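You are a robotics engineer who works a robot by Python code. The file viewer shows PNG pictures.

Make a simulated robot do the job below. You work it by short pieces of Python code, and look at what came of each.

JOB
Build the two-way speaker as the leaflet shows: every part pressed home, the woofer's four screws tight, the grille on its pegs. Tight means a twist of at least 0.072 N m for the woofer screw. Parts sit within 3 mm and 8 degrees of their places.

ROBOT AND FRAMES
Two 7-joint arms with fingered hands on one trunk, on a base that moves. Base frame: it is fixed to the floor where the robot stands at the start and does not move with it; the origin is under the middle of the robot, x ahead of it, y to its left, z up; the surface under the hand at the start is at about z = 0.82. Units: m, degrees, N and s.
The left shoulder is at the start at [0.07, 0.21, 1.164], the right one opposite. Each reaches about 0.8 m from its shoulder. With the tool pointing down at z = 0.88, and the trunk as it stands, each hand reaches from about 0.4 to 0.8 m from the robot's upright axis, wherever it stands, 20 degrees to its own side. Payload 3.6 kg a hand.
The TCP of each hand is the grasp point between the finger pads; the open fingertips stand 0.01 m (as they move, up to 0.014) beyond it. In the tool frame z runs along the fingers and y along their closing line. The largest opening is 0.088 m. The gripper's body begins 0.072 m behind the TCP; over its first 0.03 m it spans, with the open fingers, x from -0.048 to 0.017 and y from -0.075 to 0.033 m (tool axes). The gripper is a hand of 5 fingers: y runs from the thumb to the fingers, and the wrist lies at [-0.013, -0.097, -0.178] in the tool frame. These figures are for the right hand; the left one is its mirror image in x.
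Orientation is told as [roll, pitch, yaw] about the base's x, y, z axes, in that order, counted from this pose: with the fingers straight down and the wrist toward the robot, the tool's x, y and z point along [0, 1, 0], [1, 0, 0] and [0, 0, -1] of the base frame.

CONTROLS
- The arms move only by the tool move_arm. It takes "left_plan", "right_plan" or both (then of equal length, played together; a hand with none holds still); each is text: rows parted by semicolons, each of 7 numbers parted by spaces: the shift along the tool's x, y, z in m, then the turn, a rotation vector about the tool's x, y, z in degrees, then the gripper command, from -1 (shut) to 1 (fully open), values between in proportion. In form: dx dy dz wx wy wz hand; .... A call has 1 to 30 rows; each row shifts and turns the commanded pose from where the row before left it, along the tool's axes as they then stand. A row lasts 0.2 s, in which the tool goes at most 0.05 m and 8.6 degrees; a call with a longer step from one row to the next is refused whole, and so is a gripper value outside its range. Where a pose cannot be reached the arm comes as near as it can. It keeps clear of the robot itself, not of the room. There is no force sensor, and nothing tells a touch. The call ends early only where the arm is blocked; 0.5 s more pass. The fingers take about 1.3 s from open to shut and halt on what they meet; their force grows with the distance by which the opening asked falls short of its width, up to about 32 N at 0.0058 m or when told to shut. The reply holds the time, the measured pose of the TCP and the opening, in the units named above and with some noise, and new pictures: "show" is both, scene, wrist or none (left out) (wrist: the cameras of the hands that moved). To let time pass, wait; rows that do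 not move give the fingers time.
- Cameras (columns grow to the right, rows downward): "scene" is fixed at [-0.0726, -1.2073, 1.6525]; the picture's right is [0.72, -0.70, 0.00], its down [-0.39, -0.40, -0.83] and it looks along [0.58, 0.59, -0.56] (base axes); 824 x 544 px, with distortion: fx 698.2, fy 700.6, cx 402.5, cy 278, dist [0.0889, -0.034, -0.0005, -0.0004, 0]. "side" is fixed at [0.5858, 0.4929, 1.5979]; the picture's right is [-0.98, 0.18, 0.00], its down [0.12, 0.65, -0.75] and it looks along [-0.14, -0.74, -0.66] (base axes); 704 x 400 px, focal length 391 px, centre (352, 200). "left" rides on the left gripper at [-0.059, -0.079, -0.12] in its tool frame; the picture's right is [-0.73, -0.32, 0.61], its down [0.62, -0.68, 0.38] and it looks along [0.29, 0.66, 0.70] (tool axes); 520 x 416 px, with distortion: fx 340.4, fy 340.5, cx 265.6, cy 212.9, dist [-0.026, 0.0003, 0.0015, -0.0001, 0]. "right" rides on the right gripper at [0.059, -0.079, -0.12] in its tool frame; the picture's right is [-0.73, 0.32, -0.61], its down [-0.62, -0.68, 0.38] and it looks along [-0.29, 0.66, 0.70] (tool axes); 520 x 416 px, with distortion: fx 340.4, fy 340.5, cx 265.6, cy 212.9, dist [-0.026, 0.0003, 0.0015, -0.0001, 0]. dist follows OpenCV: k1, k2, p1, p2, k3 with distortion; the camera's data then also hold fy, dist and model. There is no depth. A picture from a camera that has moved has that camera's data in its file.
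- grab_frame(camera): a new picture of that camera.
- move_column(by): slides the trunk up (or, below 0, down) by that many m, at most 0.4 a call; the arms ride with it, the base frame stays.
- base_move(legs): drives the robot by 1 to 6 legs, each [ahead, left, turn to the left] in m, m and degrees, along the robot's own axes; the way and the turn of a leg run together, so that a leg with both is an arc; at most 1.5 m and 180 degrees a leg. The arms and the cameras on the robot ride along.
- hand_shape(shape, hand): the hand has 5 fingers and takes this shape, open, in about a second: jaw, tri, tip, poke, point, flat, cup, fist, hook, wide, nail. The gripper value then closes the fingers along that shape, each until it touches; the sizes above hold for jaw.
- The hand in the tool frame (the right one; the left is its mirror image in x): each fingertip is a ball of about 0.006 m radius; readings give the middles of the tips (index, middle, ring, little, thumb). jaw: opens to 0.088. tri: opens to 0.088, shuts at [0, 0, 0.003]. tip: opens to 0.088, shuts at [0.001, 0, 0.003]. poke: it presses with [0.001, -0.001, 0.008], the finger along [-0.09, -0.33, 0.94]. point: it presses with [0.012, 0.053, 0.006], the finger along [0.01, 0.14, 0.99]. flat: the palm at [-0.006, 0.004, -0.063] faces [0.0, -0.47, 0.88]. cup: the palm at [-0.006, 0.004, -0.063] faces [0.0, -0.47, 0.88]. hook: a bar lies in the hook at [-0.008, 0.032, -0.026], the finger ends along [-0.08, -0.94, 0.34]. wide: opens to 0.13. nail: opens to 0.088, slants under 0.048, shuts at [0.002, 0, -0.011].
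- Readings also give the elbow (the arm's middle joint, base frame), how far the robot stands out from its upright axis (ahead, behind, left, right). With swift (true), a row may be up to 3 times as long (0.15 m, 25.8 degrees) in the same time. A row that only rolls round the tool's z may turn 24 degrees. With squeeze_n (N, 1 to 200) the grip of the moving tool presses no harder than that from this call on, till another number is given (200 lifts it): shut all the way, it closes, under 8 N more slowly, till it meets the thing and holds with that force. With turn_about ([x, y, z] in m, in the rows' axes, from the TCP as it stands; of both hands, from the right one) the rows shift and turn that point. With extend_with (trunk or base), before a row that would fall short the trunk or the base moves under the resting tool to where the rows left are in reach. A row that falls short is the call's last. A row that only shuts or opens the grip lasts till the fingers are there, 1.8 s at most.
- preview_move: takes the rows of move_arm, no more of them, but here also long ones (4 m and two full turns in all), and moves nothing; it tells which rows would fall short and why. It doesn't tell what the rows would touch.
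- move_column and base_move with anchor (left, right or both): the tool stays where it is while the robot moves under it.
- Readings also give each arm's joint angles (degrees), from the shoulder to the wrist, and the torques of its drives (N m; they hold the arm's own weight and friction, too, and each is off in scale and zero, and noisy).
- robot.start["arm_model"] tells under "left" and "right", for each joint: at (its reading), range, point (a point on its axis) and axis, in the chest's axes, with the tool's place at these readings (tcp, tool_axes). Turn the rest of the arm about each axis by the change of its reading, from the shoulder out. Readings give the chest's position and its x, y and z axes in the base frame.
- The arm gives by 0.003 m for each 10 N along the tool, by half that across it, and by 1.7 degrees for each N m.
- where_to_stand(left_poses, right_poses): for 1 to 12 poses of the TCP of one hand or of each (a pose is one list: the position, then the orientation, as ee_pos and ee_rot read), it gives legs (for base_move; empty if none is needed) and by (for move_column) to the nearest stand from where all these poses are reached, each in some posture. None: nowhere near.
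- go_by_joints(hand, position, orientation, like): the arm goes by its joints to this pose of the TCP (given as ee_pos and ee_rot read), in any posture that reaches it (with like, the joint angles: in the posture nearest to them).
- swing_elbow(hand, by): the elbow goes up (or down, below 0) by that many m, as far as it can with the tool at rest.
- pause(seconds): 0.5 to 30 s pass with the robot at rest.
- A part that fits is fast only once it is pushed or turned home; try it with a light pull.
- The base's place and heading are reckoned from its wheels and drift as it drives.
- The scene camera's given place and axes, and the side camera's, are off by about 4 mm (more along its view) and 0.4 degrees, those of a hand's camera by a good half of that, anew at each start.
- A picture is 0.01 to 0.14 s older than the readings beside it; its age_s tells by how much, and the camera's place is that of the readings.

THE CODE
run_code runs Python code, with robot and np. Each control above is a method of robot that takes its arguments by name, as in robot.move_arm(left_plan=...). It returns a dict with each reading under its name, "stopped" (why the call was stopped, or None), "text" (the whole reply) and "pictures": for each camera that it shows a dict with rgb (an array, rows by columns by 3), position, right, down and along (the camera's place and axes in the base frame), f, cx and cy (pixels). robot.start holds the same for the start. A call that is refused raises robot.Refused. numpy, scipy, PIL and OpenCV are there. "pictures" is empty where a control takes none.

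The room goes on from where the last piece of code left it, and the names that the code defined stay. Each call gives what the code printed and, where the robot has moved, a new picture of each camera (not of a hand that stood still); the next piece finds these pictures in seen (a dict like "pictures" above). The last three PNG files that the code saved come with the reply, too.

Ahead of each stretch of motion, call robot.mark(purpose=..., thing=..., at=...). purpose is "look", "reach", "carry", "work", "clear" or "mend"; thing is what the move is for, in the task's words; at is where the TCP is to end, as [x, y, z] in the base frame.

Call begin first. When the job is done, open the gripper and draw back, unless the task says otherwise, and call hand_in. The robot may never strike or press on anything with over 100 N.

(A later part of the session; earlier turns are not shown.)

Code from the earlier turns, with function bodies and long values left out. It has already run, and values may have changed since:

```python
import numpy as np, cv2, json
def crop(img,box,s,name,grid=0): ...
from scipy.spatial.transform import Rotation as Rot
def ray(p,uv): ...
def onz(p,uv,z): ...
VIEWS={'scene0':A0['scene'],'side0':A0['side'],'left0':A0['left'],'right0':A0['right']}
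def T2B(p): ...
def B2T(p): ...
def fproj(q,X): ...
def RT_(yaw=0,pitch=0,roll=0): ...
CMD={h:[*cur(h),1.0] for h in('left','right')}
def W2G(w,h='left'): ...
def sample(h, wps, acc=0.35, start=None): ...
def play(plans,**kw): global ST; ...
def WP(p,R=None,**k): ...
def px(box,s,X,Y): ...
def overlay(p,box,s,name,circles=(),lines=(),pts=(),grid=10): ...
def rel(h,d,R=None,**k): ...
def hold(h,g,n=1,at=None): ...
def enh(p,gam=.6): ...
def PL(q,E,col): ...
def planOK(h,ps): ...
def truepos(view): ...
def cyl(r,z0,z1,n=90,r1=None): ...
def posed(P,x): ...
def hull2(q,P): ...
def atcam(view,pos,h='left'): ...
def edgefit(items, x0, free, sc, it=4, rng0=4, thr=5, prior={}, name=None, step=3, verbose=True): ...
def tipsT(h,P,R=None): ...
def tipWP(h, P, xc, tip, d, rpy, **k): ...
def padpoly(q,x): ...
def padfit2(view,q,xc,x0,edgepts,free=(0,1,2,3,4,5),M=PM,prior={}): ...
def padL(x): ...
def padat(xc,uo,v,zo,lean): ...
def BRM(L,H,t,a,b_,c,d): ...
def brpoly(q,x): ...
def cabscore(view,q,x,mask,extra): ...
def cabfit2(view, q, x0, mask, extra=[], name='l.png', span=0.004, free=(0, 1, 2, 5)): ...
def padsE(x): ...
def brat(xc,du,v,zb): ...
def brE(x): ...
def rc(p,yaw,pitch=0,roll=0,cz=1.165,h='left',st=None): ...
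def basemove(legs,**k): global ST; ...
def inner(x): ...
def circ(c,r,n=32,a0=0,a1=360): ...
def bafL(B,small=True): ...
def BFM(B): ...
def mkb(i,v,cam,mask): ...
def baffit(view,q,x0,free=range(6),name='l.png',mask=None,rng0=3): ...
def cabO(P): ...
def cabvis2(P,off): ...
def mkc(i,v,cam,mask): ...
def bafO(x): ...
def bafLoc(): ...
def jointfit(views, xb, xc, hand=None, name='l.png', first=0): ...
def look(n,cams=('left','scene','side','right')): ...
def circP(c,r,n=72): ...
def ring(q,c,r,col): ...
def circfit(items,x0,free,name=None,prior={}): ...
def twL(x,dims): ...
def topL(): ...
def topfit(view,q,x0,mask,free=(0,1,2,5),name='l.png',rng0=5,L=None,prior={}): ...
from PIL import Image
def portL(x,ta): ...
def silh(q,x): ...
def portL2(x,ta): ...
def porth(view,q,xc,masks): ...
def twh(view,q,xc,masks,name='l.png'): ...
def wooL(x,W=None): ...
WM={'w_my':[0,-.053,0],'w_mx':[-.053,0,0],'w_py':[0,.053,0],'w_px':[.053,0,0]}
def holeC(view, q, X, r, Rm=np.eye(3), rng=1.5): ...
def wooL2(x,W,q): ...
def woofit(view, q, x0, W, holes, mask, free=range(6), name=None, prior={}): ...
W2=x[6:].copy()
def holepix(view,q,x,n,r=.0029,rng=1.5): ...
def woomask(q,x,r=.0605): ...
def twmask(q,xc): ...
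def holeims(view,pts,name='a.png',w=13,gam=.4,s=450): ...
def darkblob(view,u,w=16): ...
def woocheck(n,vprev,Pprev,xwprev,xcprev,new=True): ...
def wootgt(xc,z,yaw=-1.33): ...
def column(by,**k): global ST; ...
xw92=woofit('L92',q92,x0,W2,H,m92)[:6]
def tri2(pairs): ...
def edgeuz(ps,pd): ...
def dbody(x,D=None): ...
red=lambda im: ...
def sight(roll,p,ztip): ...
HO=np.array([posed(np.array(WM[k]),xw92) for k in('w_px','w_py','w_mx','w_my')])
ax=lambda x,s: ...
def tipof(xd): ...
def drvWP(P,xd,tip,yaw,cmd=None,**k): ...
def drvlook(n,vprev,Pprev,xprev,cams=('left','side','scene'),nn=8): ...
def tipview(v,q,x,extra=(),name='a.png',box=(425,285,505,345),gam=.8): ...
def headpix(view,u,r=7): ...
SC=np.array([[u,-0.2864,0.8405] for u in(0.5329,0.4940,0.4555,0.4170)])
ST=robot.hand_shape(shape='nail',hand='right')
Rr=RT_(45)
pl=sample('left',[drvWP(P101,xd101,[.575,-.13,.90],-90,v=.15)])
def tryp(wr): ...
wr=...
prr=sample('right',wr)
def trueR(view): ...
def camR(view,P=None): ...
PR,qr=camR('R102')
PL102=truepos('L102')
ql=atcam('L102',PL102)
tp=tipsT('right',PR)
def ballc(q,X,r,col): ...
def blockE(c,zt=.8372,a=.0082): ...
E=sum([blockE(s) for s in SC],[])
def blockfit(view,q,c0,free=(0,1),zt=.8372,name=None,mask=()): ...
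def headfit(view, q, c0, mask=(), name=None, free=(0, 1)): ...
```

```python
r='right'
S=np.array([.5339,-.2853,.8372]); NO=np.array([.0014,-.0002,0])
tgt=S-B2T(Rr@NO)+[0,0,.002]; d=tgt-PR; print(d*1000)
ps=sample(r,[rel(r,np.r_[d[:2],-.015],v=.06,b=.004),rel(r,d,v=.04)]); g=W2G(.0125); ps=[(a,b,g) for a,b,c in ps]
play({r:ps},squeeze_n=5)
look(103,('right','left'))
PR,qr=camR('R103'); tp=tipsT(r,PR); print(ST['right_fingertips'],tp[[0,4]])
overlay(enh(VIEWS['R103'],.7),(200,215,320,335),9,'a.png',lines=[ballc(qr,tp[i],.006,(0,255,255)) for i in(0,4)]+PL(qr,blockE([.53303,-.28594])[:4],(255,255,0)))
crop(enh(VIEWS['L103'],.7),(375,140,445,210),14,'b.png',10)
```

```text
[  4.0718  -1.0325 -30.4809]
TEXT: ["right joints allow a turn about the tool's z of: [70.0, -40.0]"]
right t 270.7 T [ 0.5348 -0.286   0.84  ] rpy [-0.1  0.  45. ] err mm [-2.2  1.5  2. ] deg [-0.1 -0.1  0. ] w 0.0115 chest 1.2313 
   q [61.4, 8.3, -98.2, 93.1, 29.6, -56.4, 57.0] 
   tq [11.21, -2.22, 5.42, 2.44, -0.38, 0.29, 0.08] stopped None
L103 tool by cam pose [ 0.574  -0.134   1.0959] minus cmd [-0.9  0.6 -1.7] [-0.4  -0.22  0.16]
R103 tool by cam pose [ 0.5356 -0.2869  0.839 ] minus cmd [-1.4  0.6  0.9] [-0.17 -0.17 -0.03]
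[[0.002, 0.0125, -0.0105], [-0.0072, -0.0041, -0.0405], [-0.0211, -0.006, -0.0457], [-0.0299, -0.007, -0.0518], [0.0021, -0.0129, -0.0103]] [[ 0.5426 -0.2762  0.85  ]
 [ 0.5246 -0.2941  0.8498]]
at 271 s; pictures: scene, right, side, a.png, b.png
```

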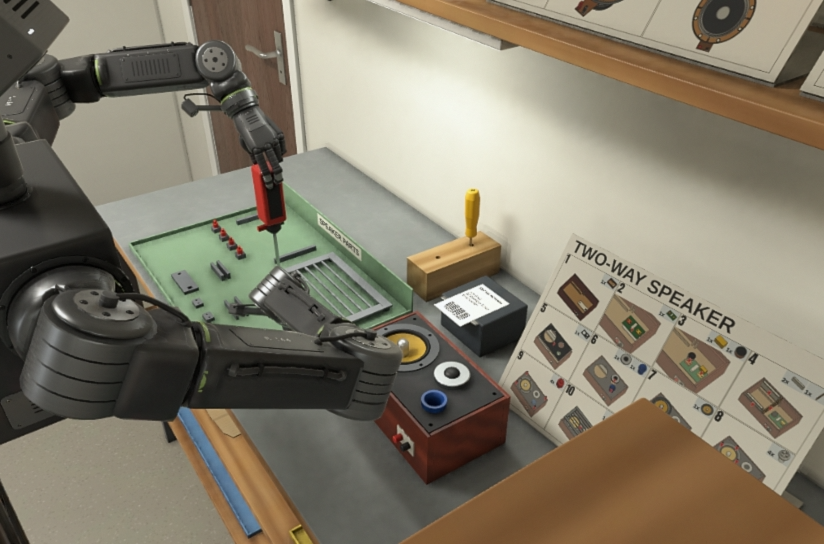

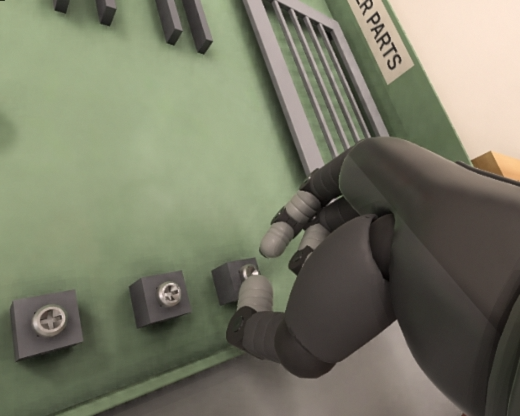

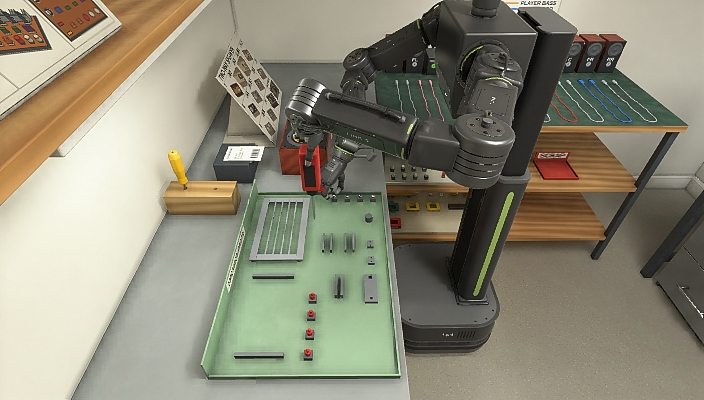

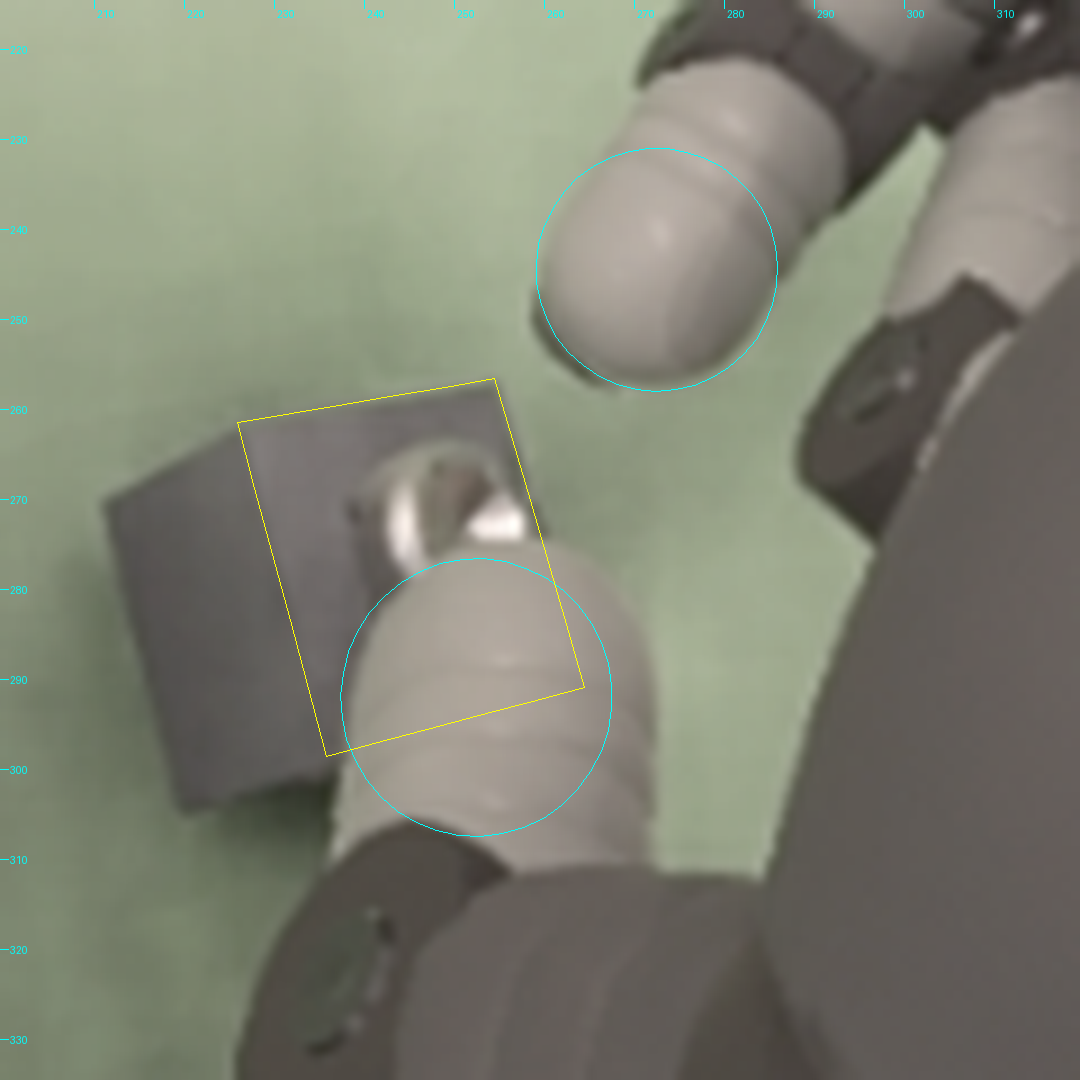

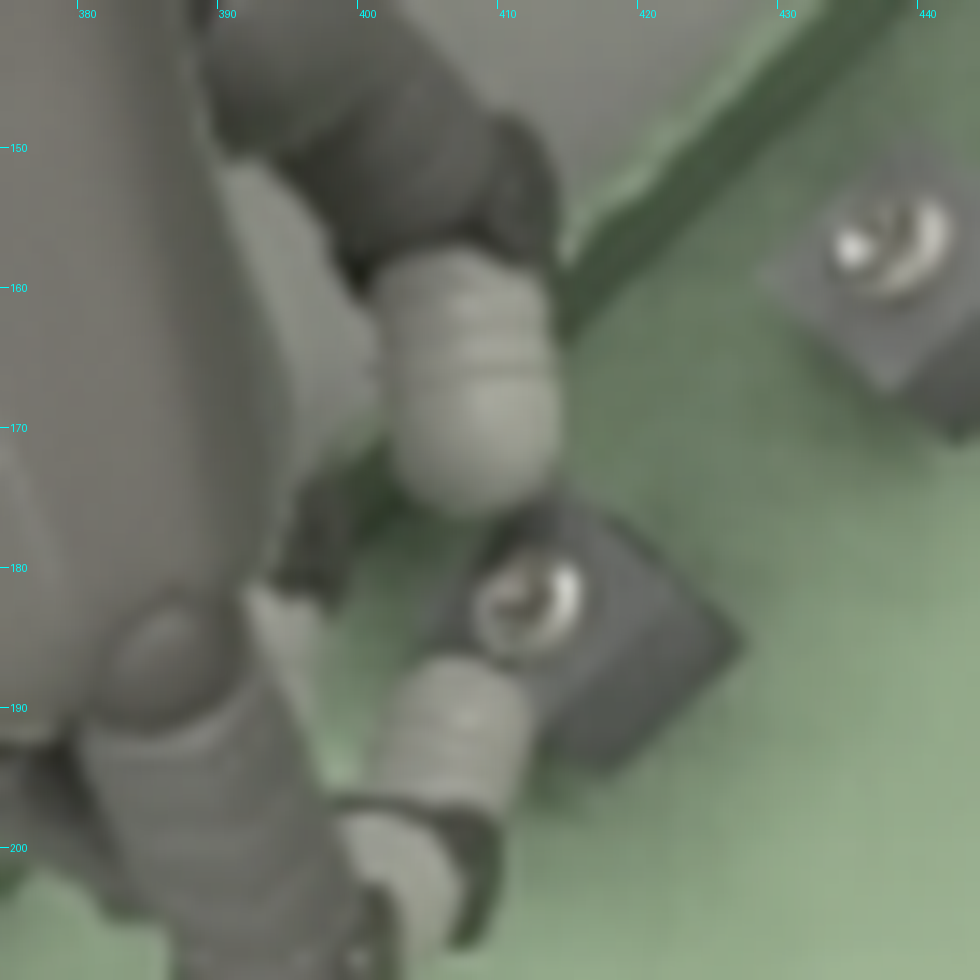

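```python
ql=atcam('L103',PL102)
def inR(X,P,R=None): 
    R=CMD['right'][1] if R is None else R
    return T2B(np.array(X)-P)@R*1000
for nm,a,b_ in (('thumb',(255.3,291.5),(408.1,170.1)),('index',(272.5,243.3),(407.5,191.1)),('head',(250.3,272.0),(412.1,182.6))):
    X,res=tri2([(qr,a),(ql,b_)]); print(nm,X,res,inR(X,PR))
    if nm=='head': print('   on z',inR(B2T(onz(qr,a,.8395)),PR))
    else:
        c,v=ray(qr,a); v=v[0]/np.linalg.norm(v[0]); y0=-.0129 if nm=='thumb' else .0125
        ct=(c-T2B(PR))@CMD[r][1]; vt=v@CMD[r][1]; print('   at y',(ct+vt*(y0-ct[1])/vt[1])*1000)
print(B2T(onz(qr,(253.7,257.3),.8372)),B2T(onz(ql,px((375,140,445,210),14,555,487),.8372)))
```

```text
thumb [ 0.5235 -0.2937  0.8516] [array([-2.5, -1. ]), array([-1., -0.])] [  3.0975 -13.4079 -12.1265]
   at y [  1.7701 -12.9    -11.8128]
index [ 0.5404 -0.2751  0.8508] [array([-3.2, -1.2]), array([-1.4, -0.1])] [  4.3002  11.7058 -11.3146]
   at y [  2.518  12.5   -11.1  ]
head [ 0.5312 -0.2844  0.842 ] [array([-2.8, -1. ]), array([-1.2, -0. ])] [ 4.2625 -1.3752 -2.5187]
   on z [ 1.6925  0.7169 -0.0247]
[ 0.5407 -0.278   0.8372] [ 0.5226 -0.2925  0.8372]
at 271 s; pictures: none, as the robot has not moved
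```

```python
ps=sample(r,[rel(r,[0,0,-.0083],v=.02)]); play({r:ps},squeeze_n=5)
look(104,('right',))
play({r:hold(r,-1.,1)},squeeze_n=5)
look(105,('right','left'))
print(ST['right_fingertips'])
Image.fromarray(np.hstack([enh(VIEWS[k],.7)[215:325,205:315] for k in('R104','R105')])).resize((1540,770),Image.LANCZOS).save('a.png')
crop(enh(VIEWS['L105'],.7),(385,150,445,210),14,'b.png',10)
```

```text
TEXT: ["right joints allow a turn about the tool's z of: [70.0, -30.0]"]
right t 271.7 T [ 0.5349 -0.2877  0.8323] rpy [-0.1 -0.2 44.9] err mm [-2.1 -0.3  2.6] deg [ 0.1 -0.2 -0.1] w 0.0126 chest 1.2314 
   q [60.6, 8.1, -98.4, 92.0, 28.8, -55.6, 56.9] 
   tq [8.38, -1.76, 3.1, 2.56, 0.26, 0.2, 0.01] stopped None
R104 tool by cam pose [ 0.5364 -0.2868  0.8336] minus cmd [-0.6  0.6  3.9] [-0.06 -0.36 -0.15]
TEXT: ["right joints allow a turn about the tool's z of: [70.0, -30.0]"]
right t 272.5 T [ 0.5349 -0.2852  0.8336] rpy [-0.1 -0.2 44.9] err mm [-2.   2.2  3.9] deg [ 0.1 -0.2 -0.1] w 0.0065 chest 1.2313 
   q [60.6, 8.1, -98.3, 92.0, 28.8, -55.5, 56.9] 
   tq [8.18, -1.43, 1.96, 2.5, 0.83, -0.26, -0.08] stopped None
L105 tool by cam pose [ 0.5742 -0.1336  1.0957] minus cmd [-0.7  0.9 -1.9] [-0.41 -0.21  0.18]
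R105 tool by cam pose [ 0.5372 -0.2845  0.8337] minus cmd [0.2 2.9 4. ] [-0.03 -0.29 -0.09]
[[0.003, 0.0068, -0.0106], [-0.0072, -0.0041, -0.0405], [-0.0211, -0.006, -0.0457], [-0.0299, -0.007, -0.0518], [0.0014, -0.0117, -0.0124]]
at 273 s; pictures: scene, right, side, a.png, b.png
```

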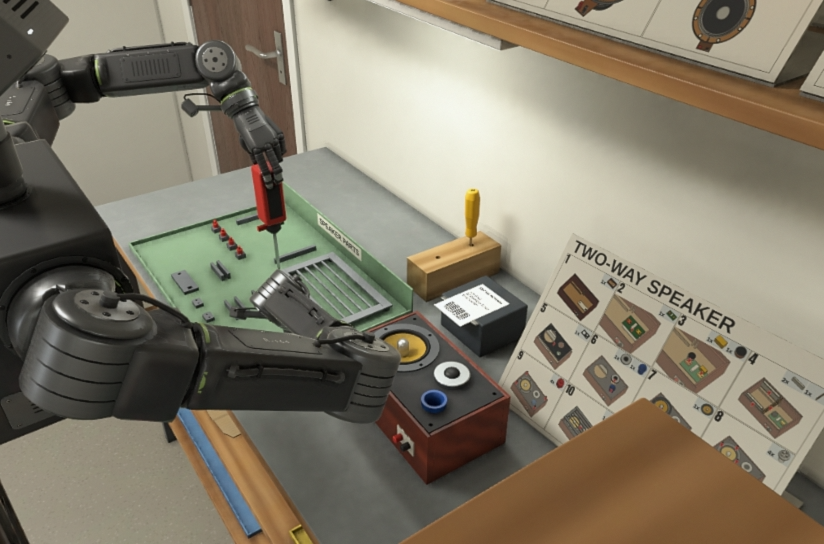

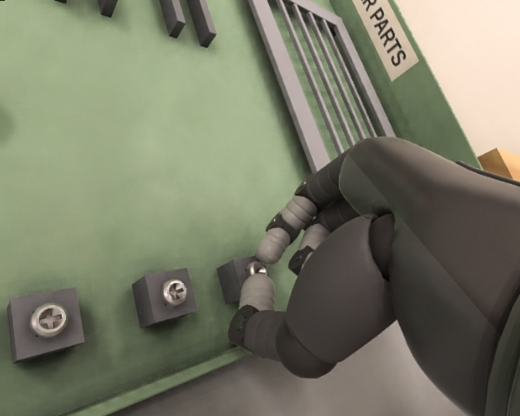

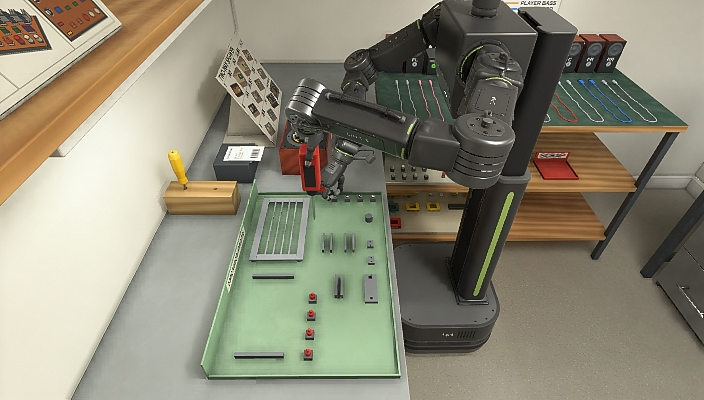

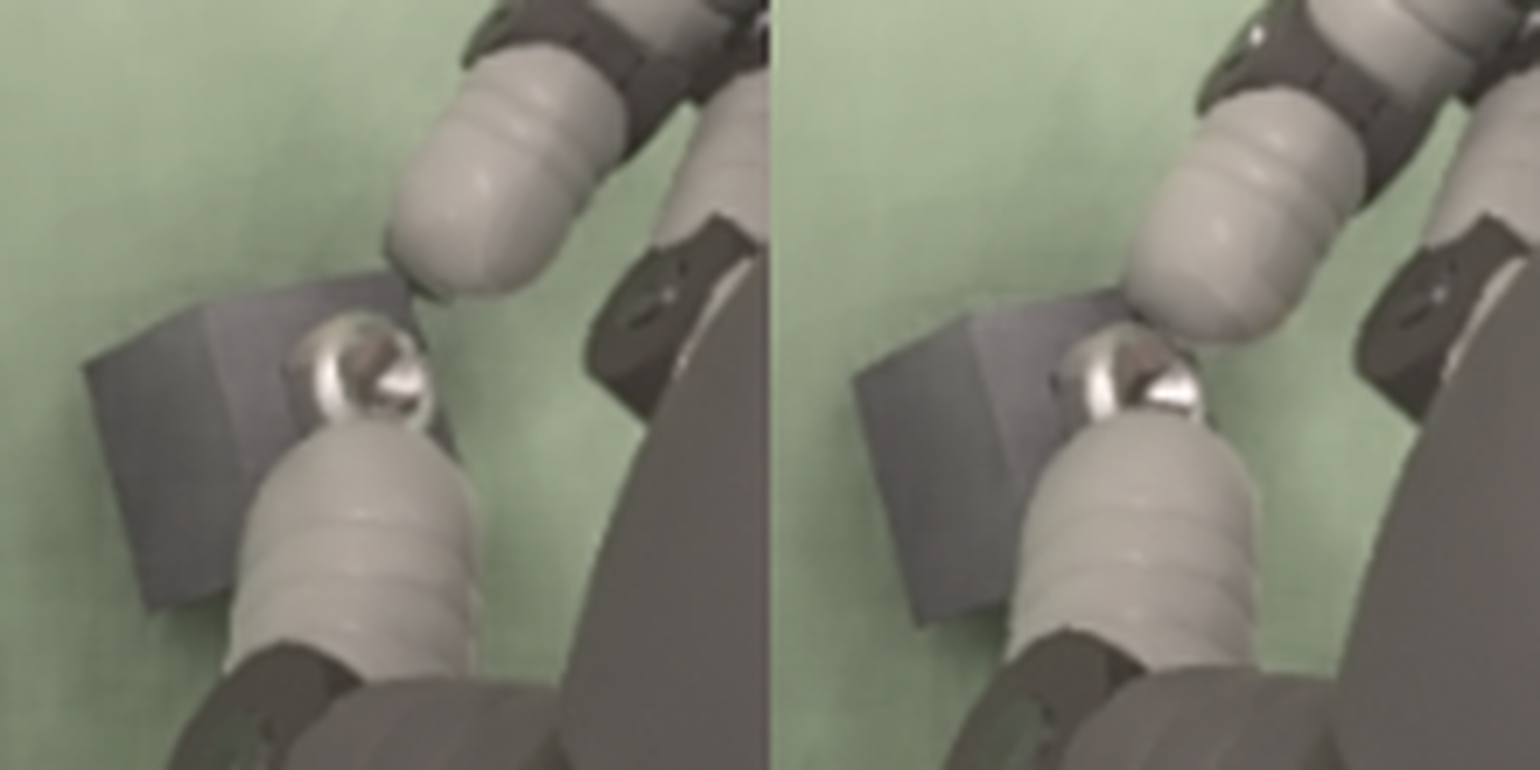

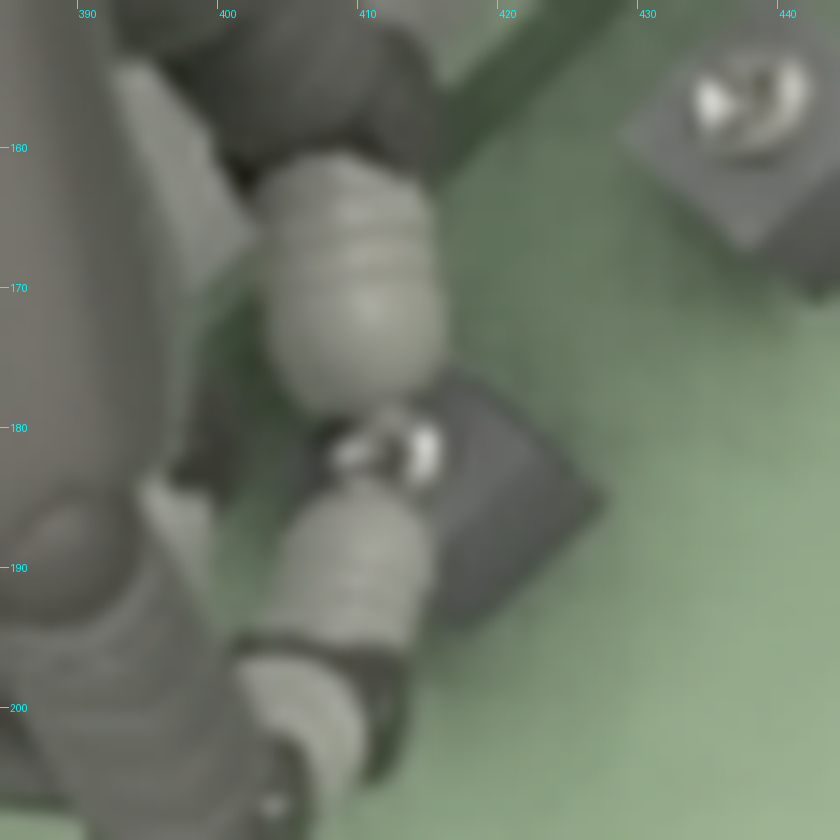

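```python
robot.mark(purpose='carry',thing='woofer screw',at=list(CMD[r][0]+[0,0,.028]))
play({r:sample(r,[rel(r,[.0004,.0004,.028],v=.03)])},squeeze_n=5)
look(106,('right','left'))
print(ST['right_fingertips'])
crop(enh(VIEWS['R106'],.7),(195,215,315,335),8,'a.png',10)
crop(enh(VIEWS['L106'],.7),(375,140,445,210),12,'b.png',10)
```

```text
TEXT: ["right joints allow a turn about the tool's z of: [30.0, -110.0]"]
right t 274.3 T [ 0.5343 -0.2858  0.8589] rpy [-0.2  0.  44.9] err mm [-3.   1.2  1.2] deg [-0.1 -0.1 -0.1] w 0.0039 chest 1.2313 
   q [62.8, 8.8, -96.6, 95.5, 31.3, -58.8, 56.4] 
   tq [12.3, -2.75, 5.79, 2.18, -0.23, 0.34, 0.02] stopped None
L106 tool by cam pose [ 0.5741 -0.1339  1.096 ] minus cmd [-0.8  0.7 -1.6] [-0.41 -0.22  0.17]
R106 tool by cam pose [ 0.5359 -0.2853  0.8584] minus cmd [-1.5  1.7  0.7] [-0.18 -0.21 -0.14]
[[0.003, 0.0065, -0.0113], [-0.0074, -0.0021, -0.0479], [-0.021, -0.0042, -0.054], [-0.031, -0.0048, -0.0584], [0.0013, -0.0107, -0.0124]]
at 274 s; pictures: scene, right, side, a.png, b.png
```

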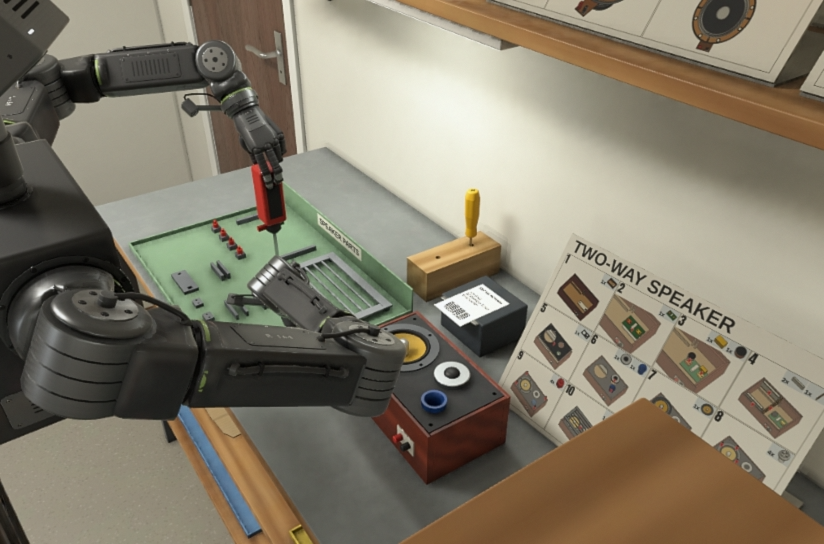

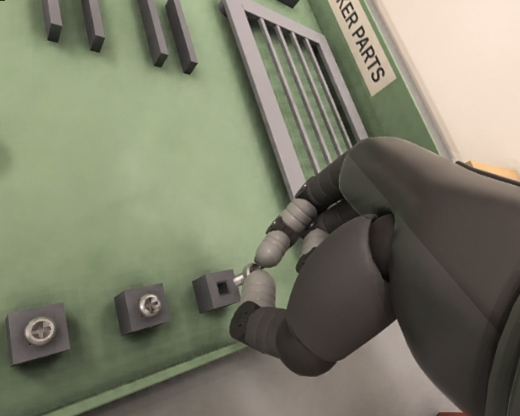

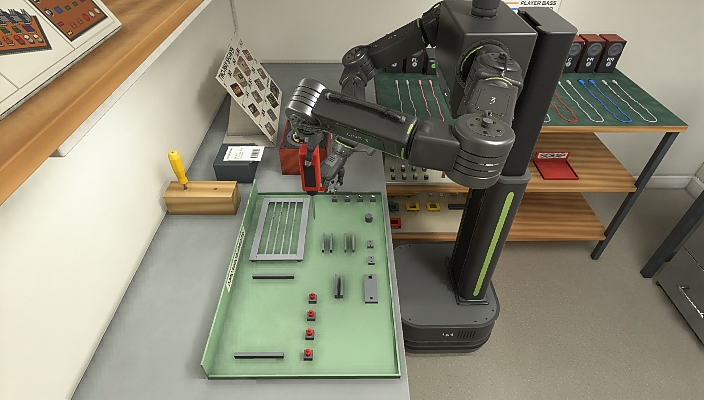

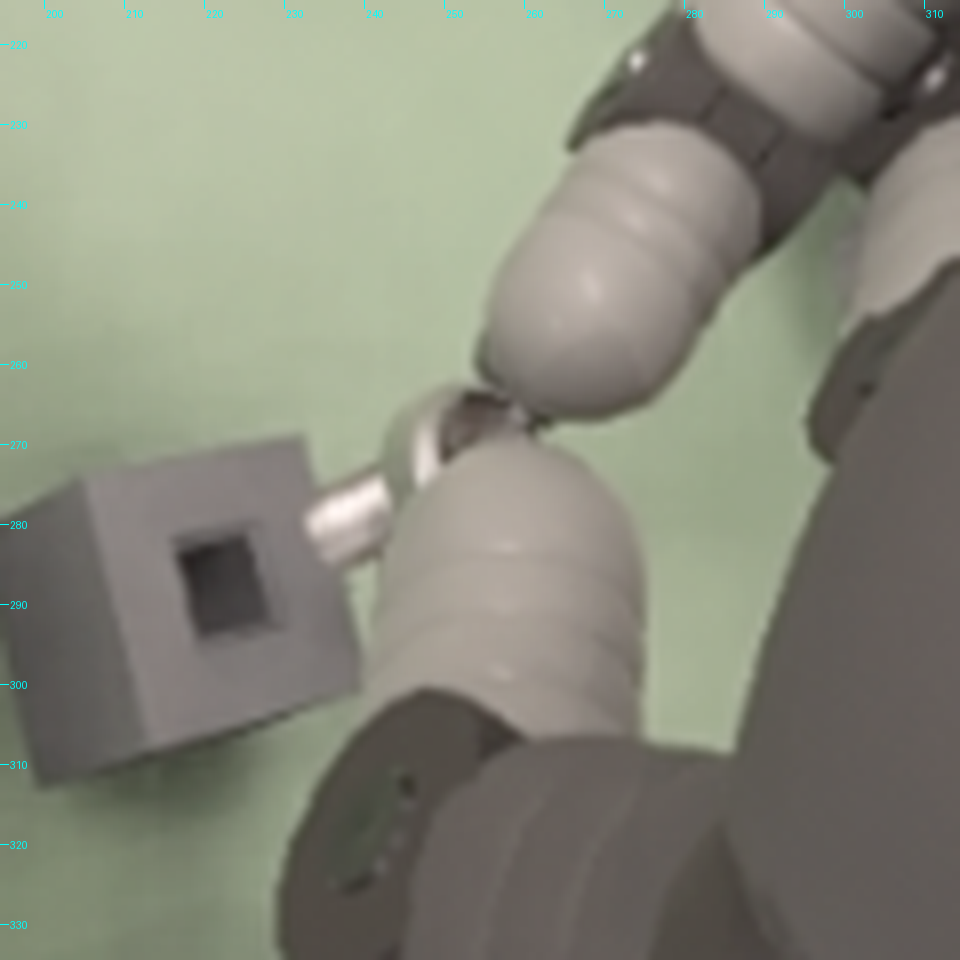

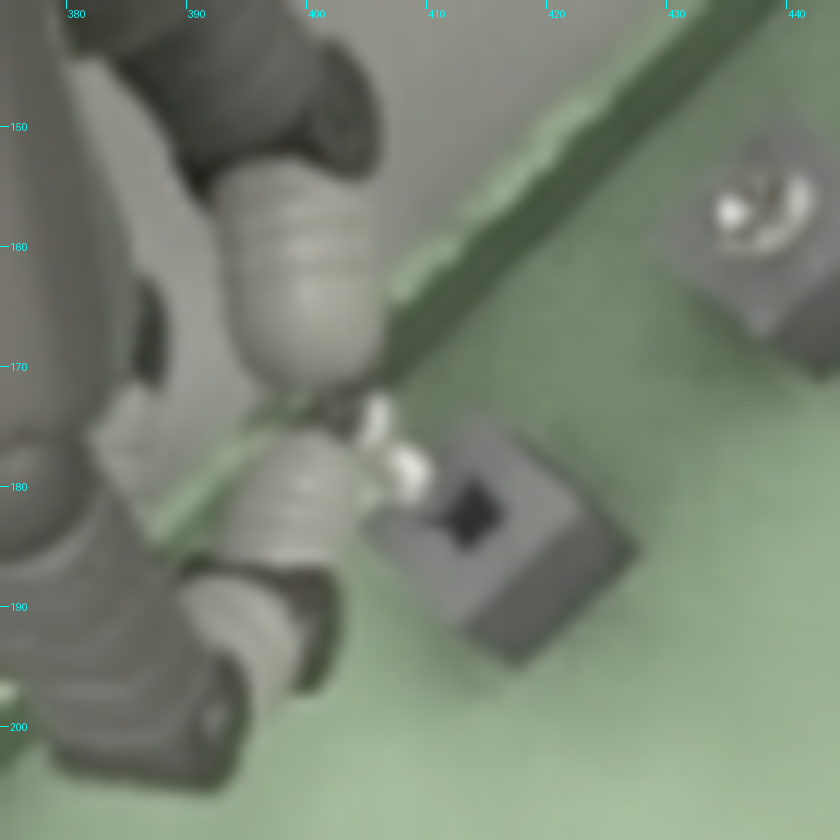

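```python
PR,qr=camR('R106'); ql=atcam('L106',PL102)
bR=(195,215,315,335); bL=(375,140,445,210)
hc_=B2T(onz(qr,px(bR,8,223,587),.8372)); dl=fproj(ql,T2B(hc_))[0]-px(bL,12,470,515); print('hole',hc_,'left px offset',dl)
for nm,a,b_ in (('head',px(bR,8,482,437),px(bL,12,345,420)),('tip',px(bR,8,333,530),px(bL,12,410,472))):
    X,res=tri2([(qr,a),(ql,np.array(b_)+dl)]); print(nm,X,np.round(res,1).tolist(),inR(X,PR))
def screwE(x,L=.012,rs=.002):
    return [posed(cyl(rs,0,-L,24),x),posed(cyl(.004,0,.0024,24,.0038),x),posed(cyl(.003,.0033,.0033,24),x)]
def screwlines(q,x,L=.012,rs=.002):
    out=[]
    for Pp in screwE(x,L,rs):
        Hh=hull2(q,Pp); out.append((np.vstack([Hh,Hh[:1]]),(0,255,255)))
    return out
X0=B2T(T2B(PR)+CMD[r][1]@np.array([.0022,-.002,-.0040]))
overlay(enh(VIEWS['R106'],.7),(225,252,275,297),22,'a.png',lines=screwlines(qr,np.r_[X0,0,0,0]))
```

```text
hole [ 0.5323 -0.2856  0.8372] left px offset [-2.2101  1.4821]
head [ 0.5313 -0.284   0.8659] [[-0.2, -0.1], [-0.1, -0.0]] [ 3.7645 -1.5723 -7.2302]
tip [ 0.532  -0.2853  0.8501] [[0.2, 0.1], [0.1, -0.0]] [ 2.3767 -2.0185  8.5376]
at 274 s; pictures: a.png
```

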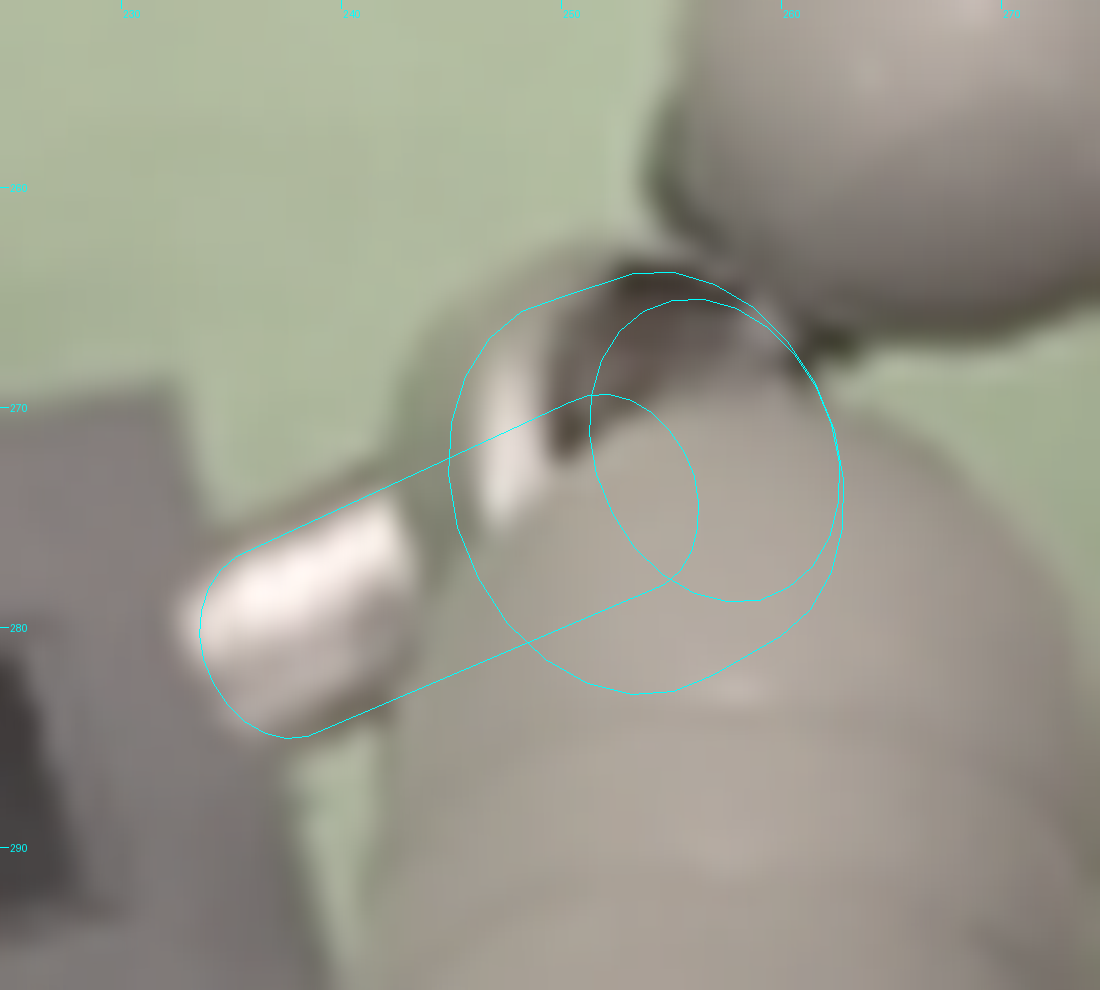

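```python
TIP=np.array([.0024,-.0020,.0085])
Rs=RT_(45)@Rot.from_rotvec([0,3,0],degrees=True).as_matrix()
print(B2T(Rs@np.array([-1.3,-.4,15.8])))
def scrWP(X,R,tip=None,**k):
    tip=TIP if tip is None else tip
    return WP(np.array(X)-B2T(R@tip)-RO,R,**k)
RO=np.array([-.0018,.0012,.001])
k=0
wr=[rel(r,[0.005,-.01,.075],v=.15,b=.04),scrWP([.64,-.43,.965],Rs,b=.04),scrWP(HO[k]+[0,0,.03],Rs,b=.01,v=.15),scrWP(HO[k]+[0,0,.012],Rs,v=.06)]
prr=sample(r,wr); print(len(prr),min(B2T(p[0])[2] for p in prr if B2T(p[0])[1]<-.36))
robot.mark(purpose='carry',thing='woofer screw',at=list(wr[-1]['p']))
if planOK(r,prr): play({r:prr},squeeze_n=5)
look(107,('right','left','scene'))
PR,qr=camR('R107')
Xt=B2T(T2B(PR)+CMD[r][1]@TIP)
overlay(enh(VIEWS['R107'],.6),(195,235,295,315),12,'a.png',lines=[ring(qr,HO[k],.0029,(255,0,0)),ring(qr,Xt,.0023,(0,255,255))])
crop(enh(VIEWS['L107'],.6),(200,80,340,200),7,'b.png',10)
```

```text
[  0.0504  -0.6161 -15.8464]
13 0.9420259092795242
TEXT: ["right joints allow a turn about the tool's z of: [130.0, -70.0]"]
right t 277.5 T [ 0.6854 -0.4858  0.9443] rpy [ 3.   0.1 45. ] err mm [-1.5  1.1  2.3] deg [-0.1  0.1  0. ] w 0.0008 chest 1.234 
   q [74.1, 35.4, -86.9, 88.5, 72.8, -46.4, 12.0] 
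   tq [13.41, 0.08, 6.19, 1.13, -0.09, 0.53, 0.02] stopped None
L107 tool by cam pose [ 0.574  -0.1341  1.096 ] minus cmd [-0.9  0.5 -1.6] [-0.4  -0.22  0.17]
R107 tool by cam pose [ 0.687  -0.4849  0.9444] minus cmd [0.1 2.1 2.4] [-0.01 -0.11  0.03]
at 278 s; pictures: scene, right, side, a.png, b.png
```

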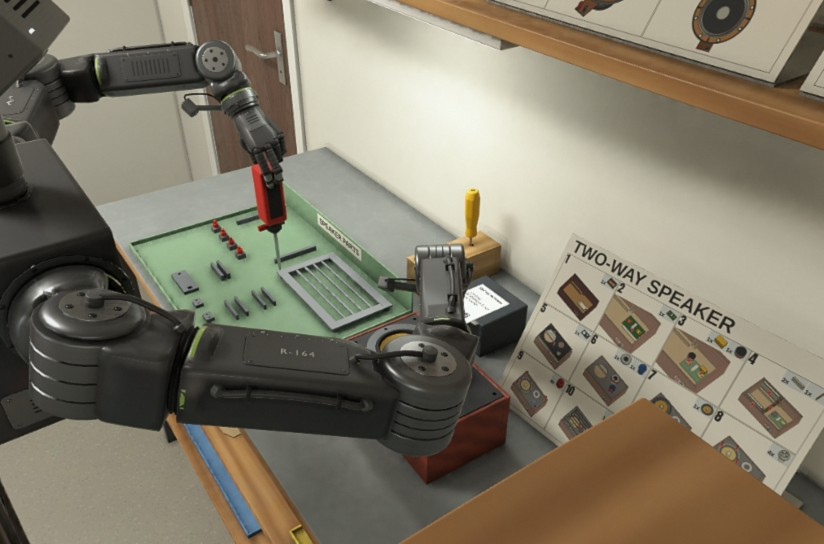

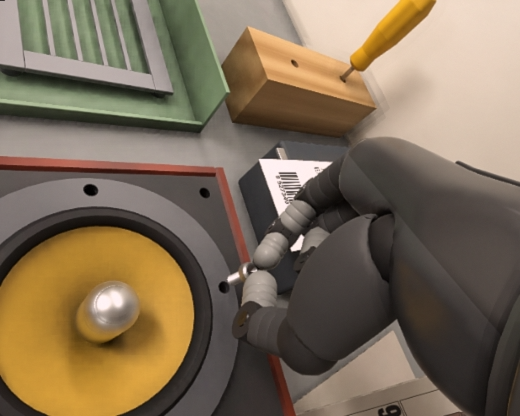

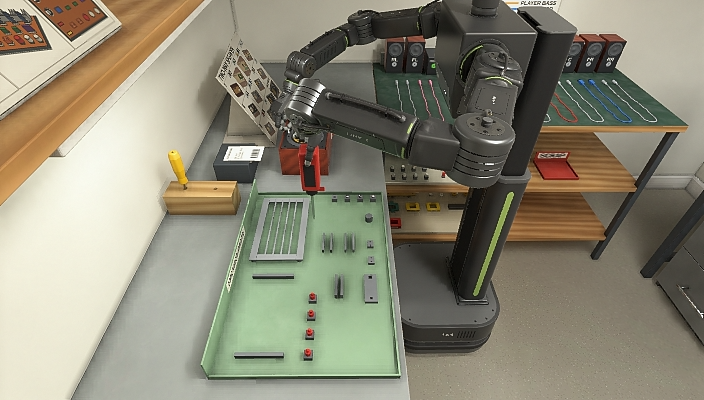

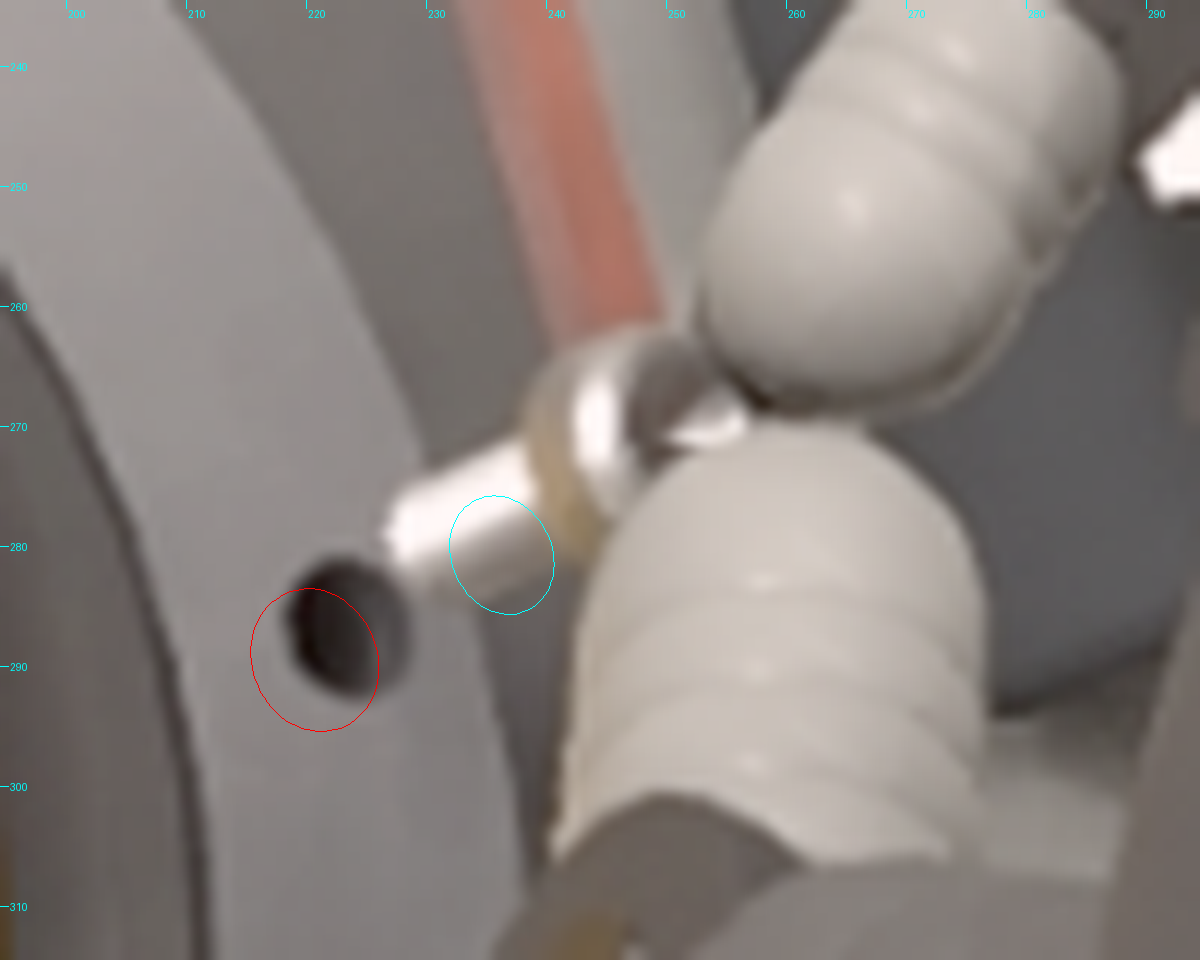

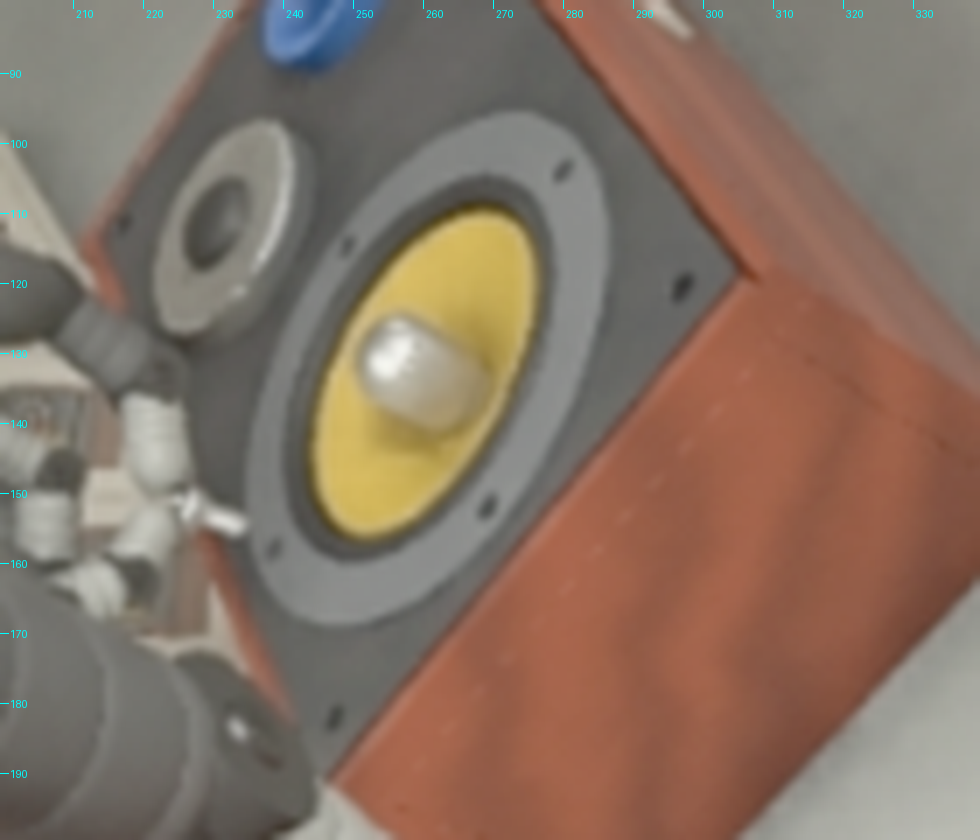

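```python
ql=atcam('L107',PL102); bR=(195,235,295,315); bL=(200,80,340,200)
mR=[np.array([(519,416),(519,185),(400,135),(345,150),(300,190),(255,240),(225,265),(228,300),(228,340),(290,380),(420,340),(440,416)],float)]
def woofitR(view,q,x0,keys,mask=mR):
    H={}
    for k_ in keys:
        u=darkblob(view,fproj(q,T2B(posed(np.array(WM[k_]),x0)))[0],w=12); X=B2T(onz(q,u,x0[2]))
        H[k_]=fproj(q,T2B(holeC(view,q,X,.0029,np.eye(3),1.5)))[0]
    x=woofit(view,q,x0,W2,H,mask,free=(0,1,2,5)); return woofit(view,q,x,W2,H,mask,free=(0,1,2,5))[:6],H
xwR,H=woofitR('R107',qr,np.r_[xw92[:3],0,0,-1.6],('w_px','w_py'))
Hx=posed(np.array(WM['w_px']),xwR); dl=fproj(ql,T2B(Hx))[0]-px(bL,7,274,549); print(Hx,dl)
out={}
for nm,a,b_ in (('head',px(bR,12,680,415),px(bL,7,183,502)),('tip',px(bR,12,434,545),px(bL,7,239,526))):
    X,res=tri2([(qr,a),(ql,np.array(b_)+dl)]); out[nm]=X; print(nm,(X-Hx)*1000,np.round(res,1).tolist(),inR(X,PR))
overlay(enh(VIEWS['R107'],.6),(212,255,267,300),20,'a.png',lines=screwlines(qr,np.r_[out['tip']+[0,0,.012],0,0,0],rs=.0023))
crop(enh(VIEWS['L107'],.8),(215,140,250,168),30,'b.png',5)
```

```text
R107 [ 630.46 -482.97  922.94   -1.51] hole res [[-0.13, 0.17], [-0.09, 0.02]] med 0.12
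R107 [ 630.47 -482.98  922.95   -1.51] hole res [[-0.12, 0.17], [-0.09, 0.03]] med 0.12
[ 0.6834 -0.4844  0.9229] [-2.554   1.3978]
head [-1.3456  0.9049 26.7684] [[-0.7, 0.2], [-0.2, 0.1]] [ 4.5106 -1.5315 -5.1143]
tip [-2.1133  0.8234 11.3385] [[0.5, -0.2], [0.1, -0.1]] [ 4.1876 -2.1319 10.3199]
at 278 s; pictures: a.png, b.png
```

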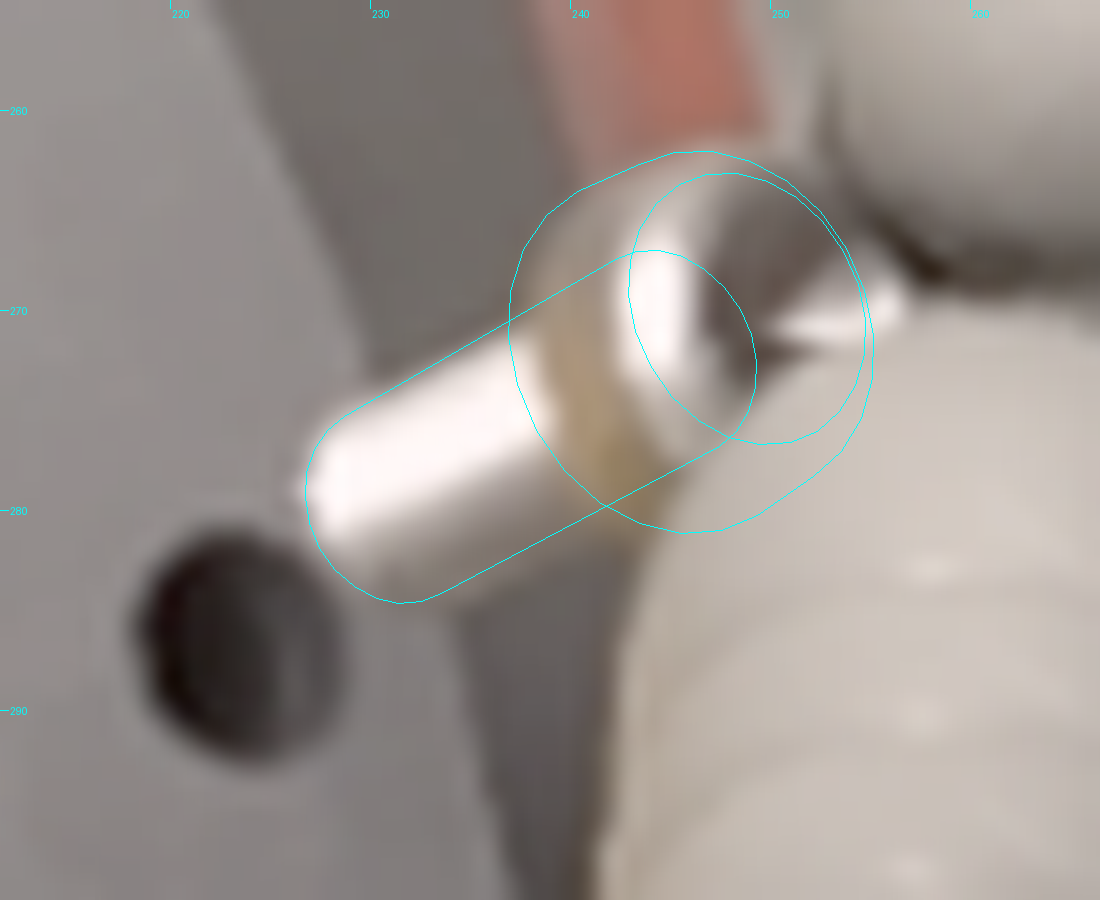

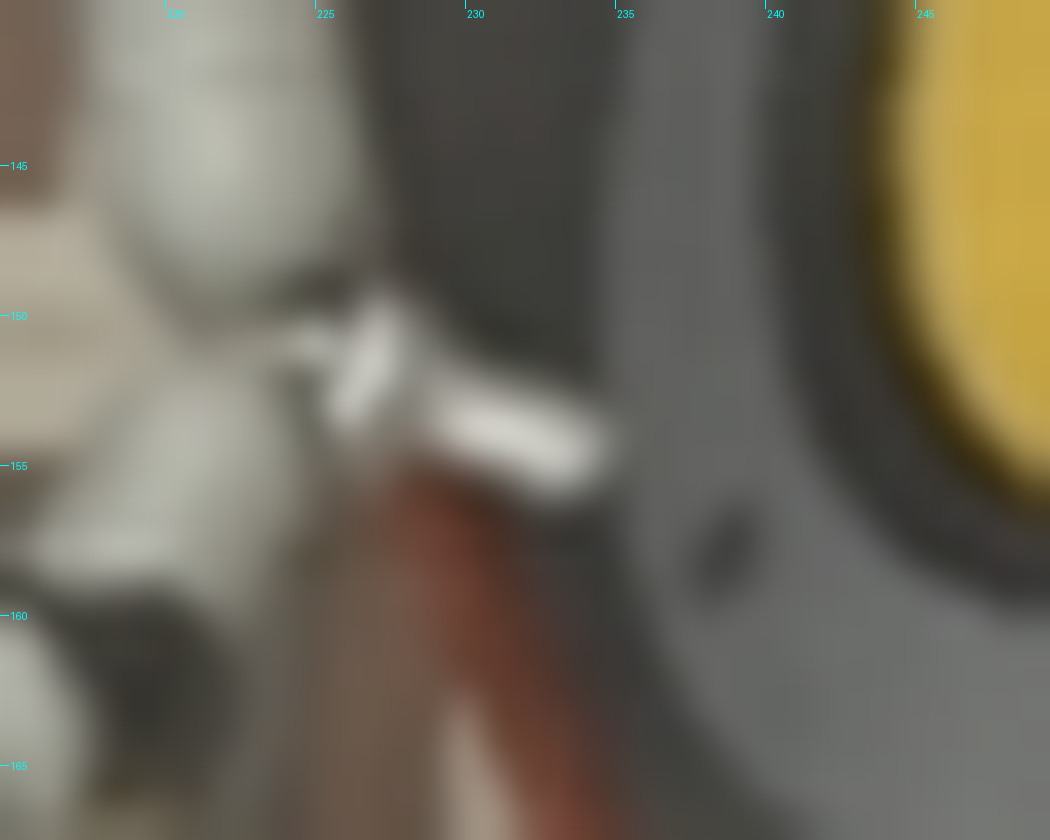

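```python
TIP=np.array([.0042,-.0021,.0103])
play({r:sample(r,[rel(r,[.0021,-.0008,-.0093],v=.04)])},squeeze_n=5)
look(108,('right','left'))
PR,qr=camR('R108'); ql=atcam('L108',PL102)
xwR,H=woofitR('R108',qr,xwR,('w_py',)); Hx=posed(np.array(WM['w_px']),xwR)
Xt=B2T(T2B(PR)+CMD[r][1]@TIP); print((Xt-Hx)*1000)
overlay(enh(VIEWS['R108'],.6),(212,255,267,300),20,'a.png',lines=screwlines(qr,np.r_[Xt+[0,0,.012],0,0,0],rs=.0024)[:1]+[ring(qr,Hx,.0029,(255,0,0))])
crop(enh(VIEWS['L108'],.8),(215,140,250,168),30,'b.png',5)
```

```text
TEXT: ["right joints allow a turn about the tool's z of: [130.0, -70.0]"]
right t 278.3 T [ 0.6877 -0.4868  0.9347] rpy [ 3.1  0.1 45. ] err mm [-1.3  1.   2. ] deg [-0.   0.1  0. ] w 0.0008 chest 1.234 
   q [73.2, 34.9, -87.0, 87.2, 72.7, -45.6, 11.1] 
   tq [13.33, 0.23, 6.14, 1.09, -0.05, 0.56, -0.01] stopped None
L108 tool by cam pose [ 0.5742 -0.1341  1.0959] minus cmd [-0.7  0.5 -1.7] [-0.4  -0.21  0.17]
R108 tool by cam pose [ 0.6877 -0.4859  0.935 ] minus cmd [-1.3  1.9  2.2] [-0.01 -0.05  0.02]
R108 [ 629.7  -483.19  923.02   -1.59] hole res [[-0.0, 0.06]] med 0.12
R108 [ 629.7  -483.19  923.02   -1.59] hole res [[-0.0, 0.06]] med 0.12
[0.1973 0.1813 1.7453]
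at 278 s; pictures: scene, right, side, a.png, b.png
```

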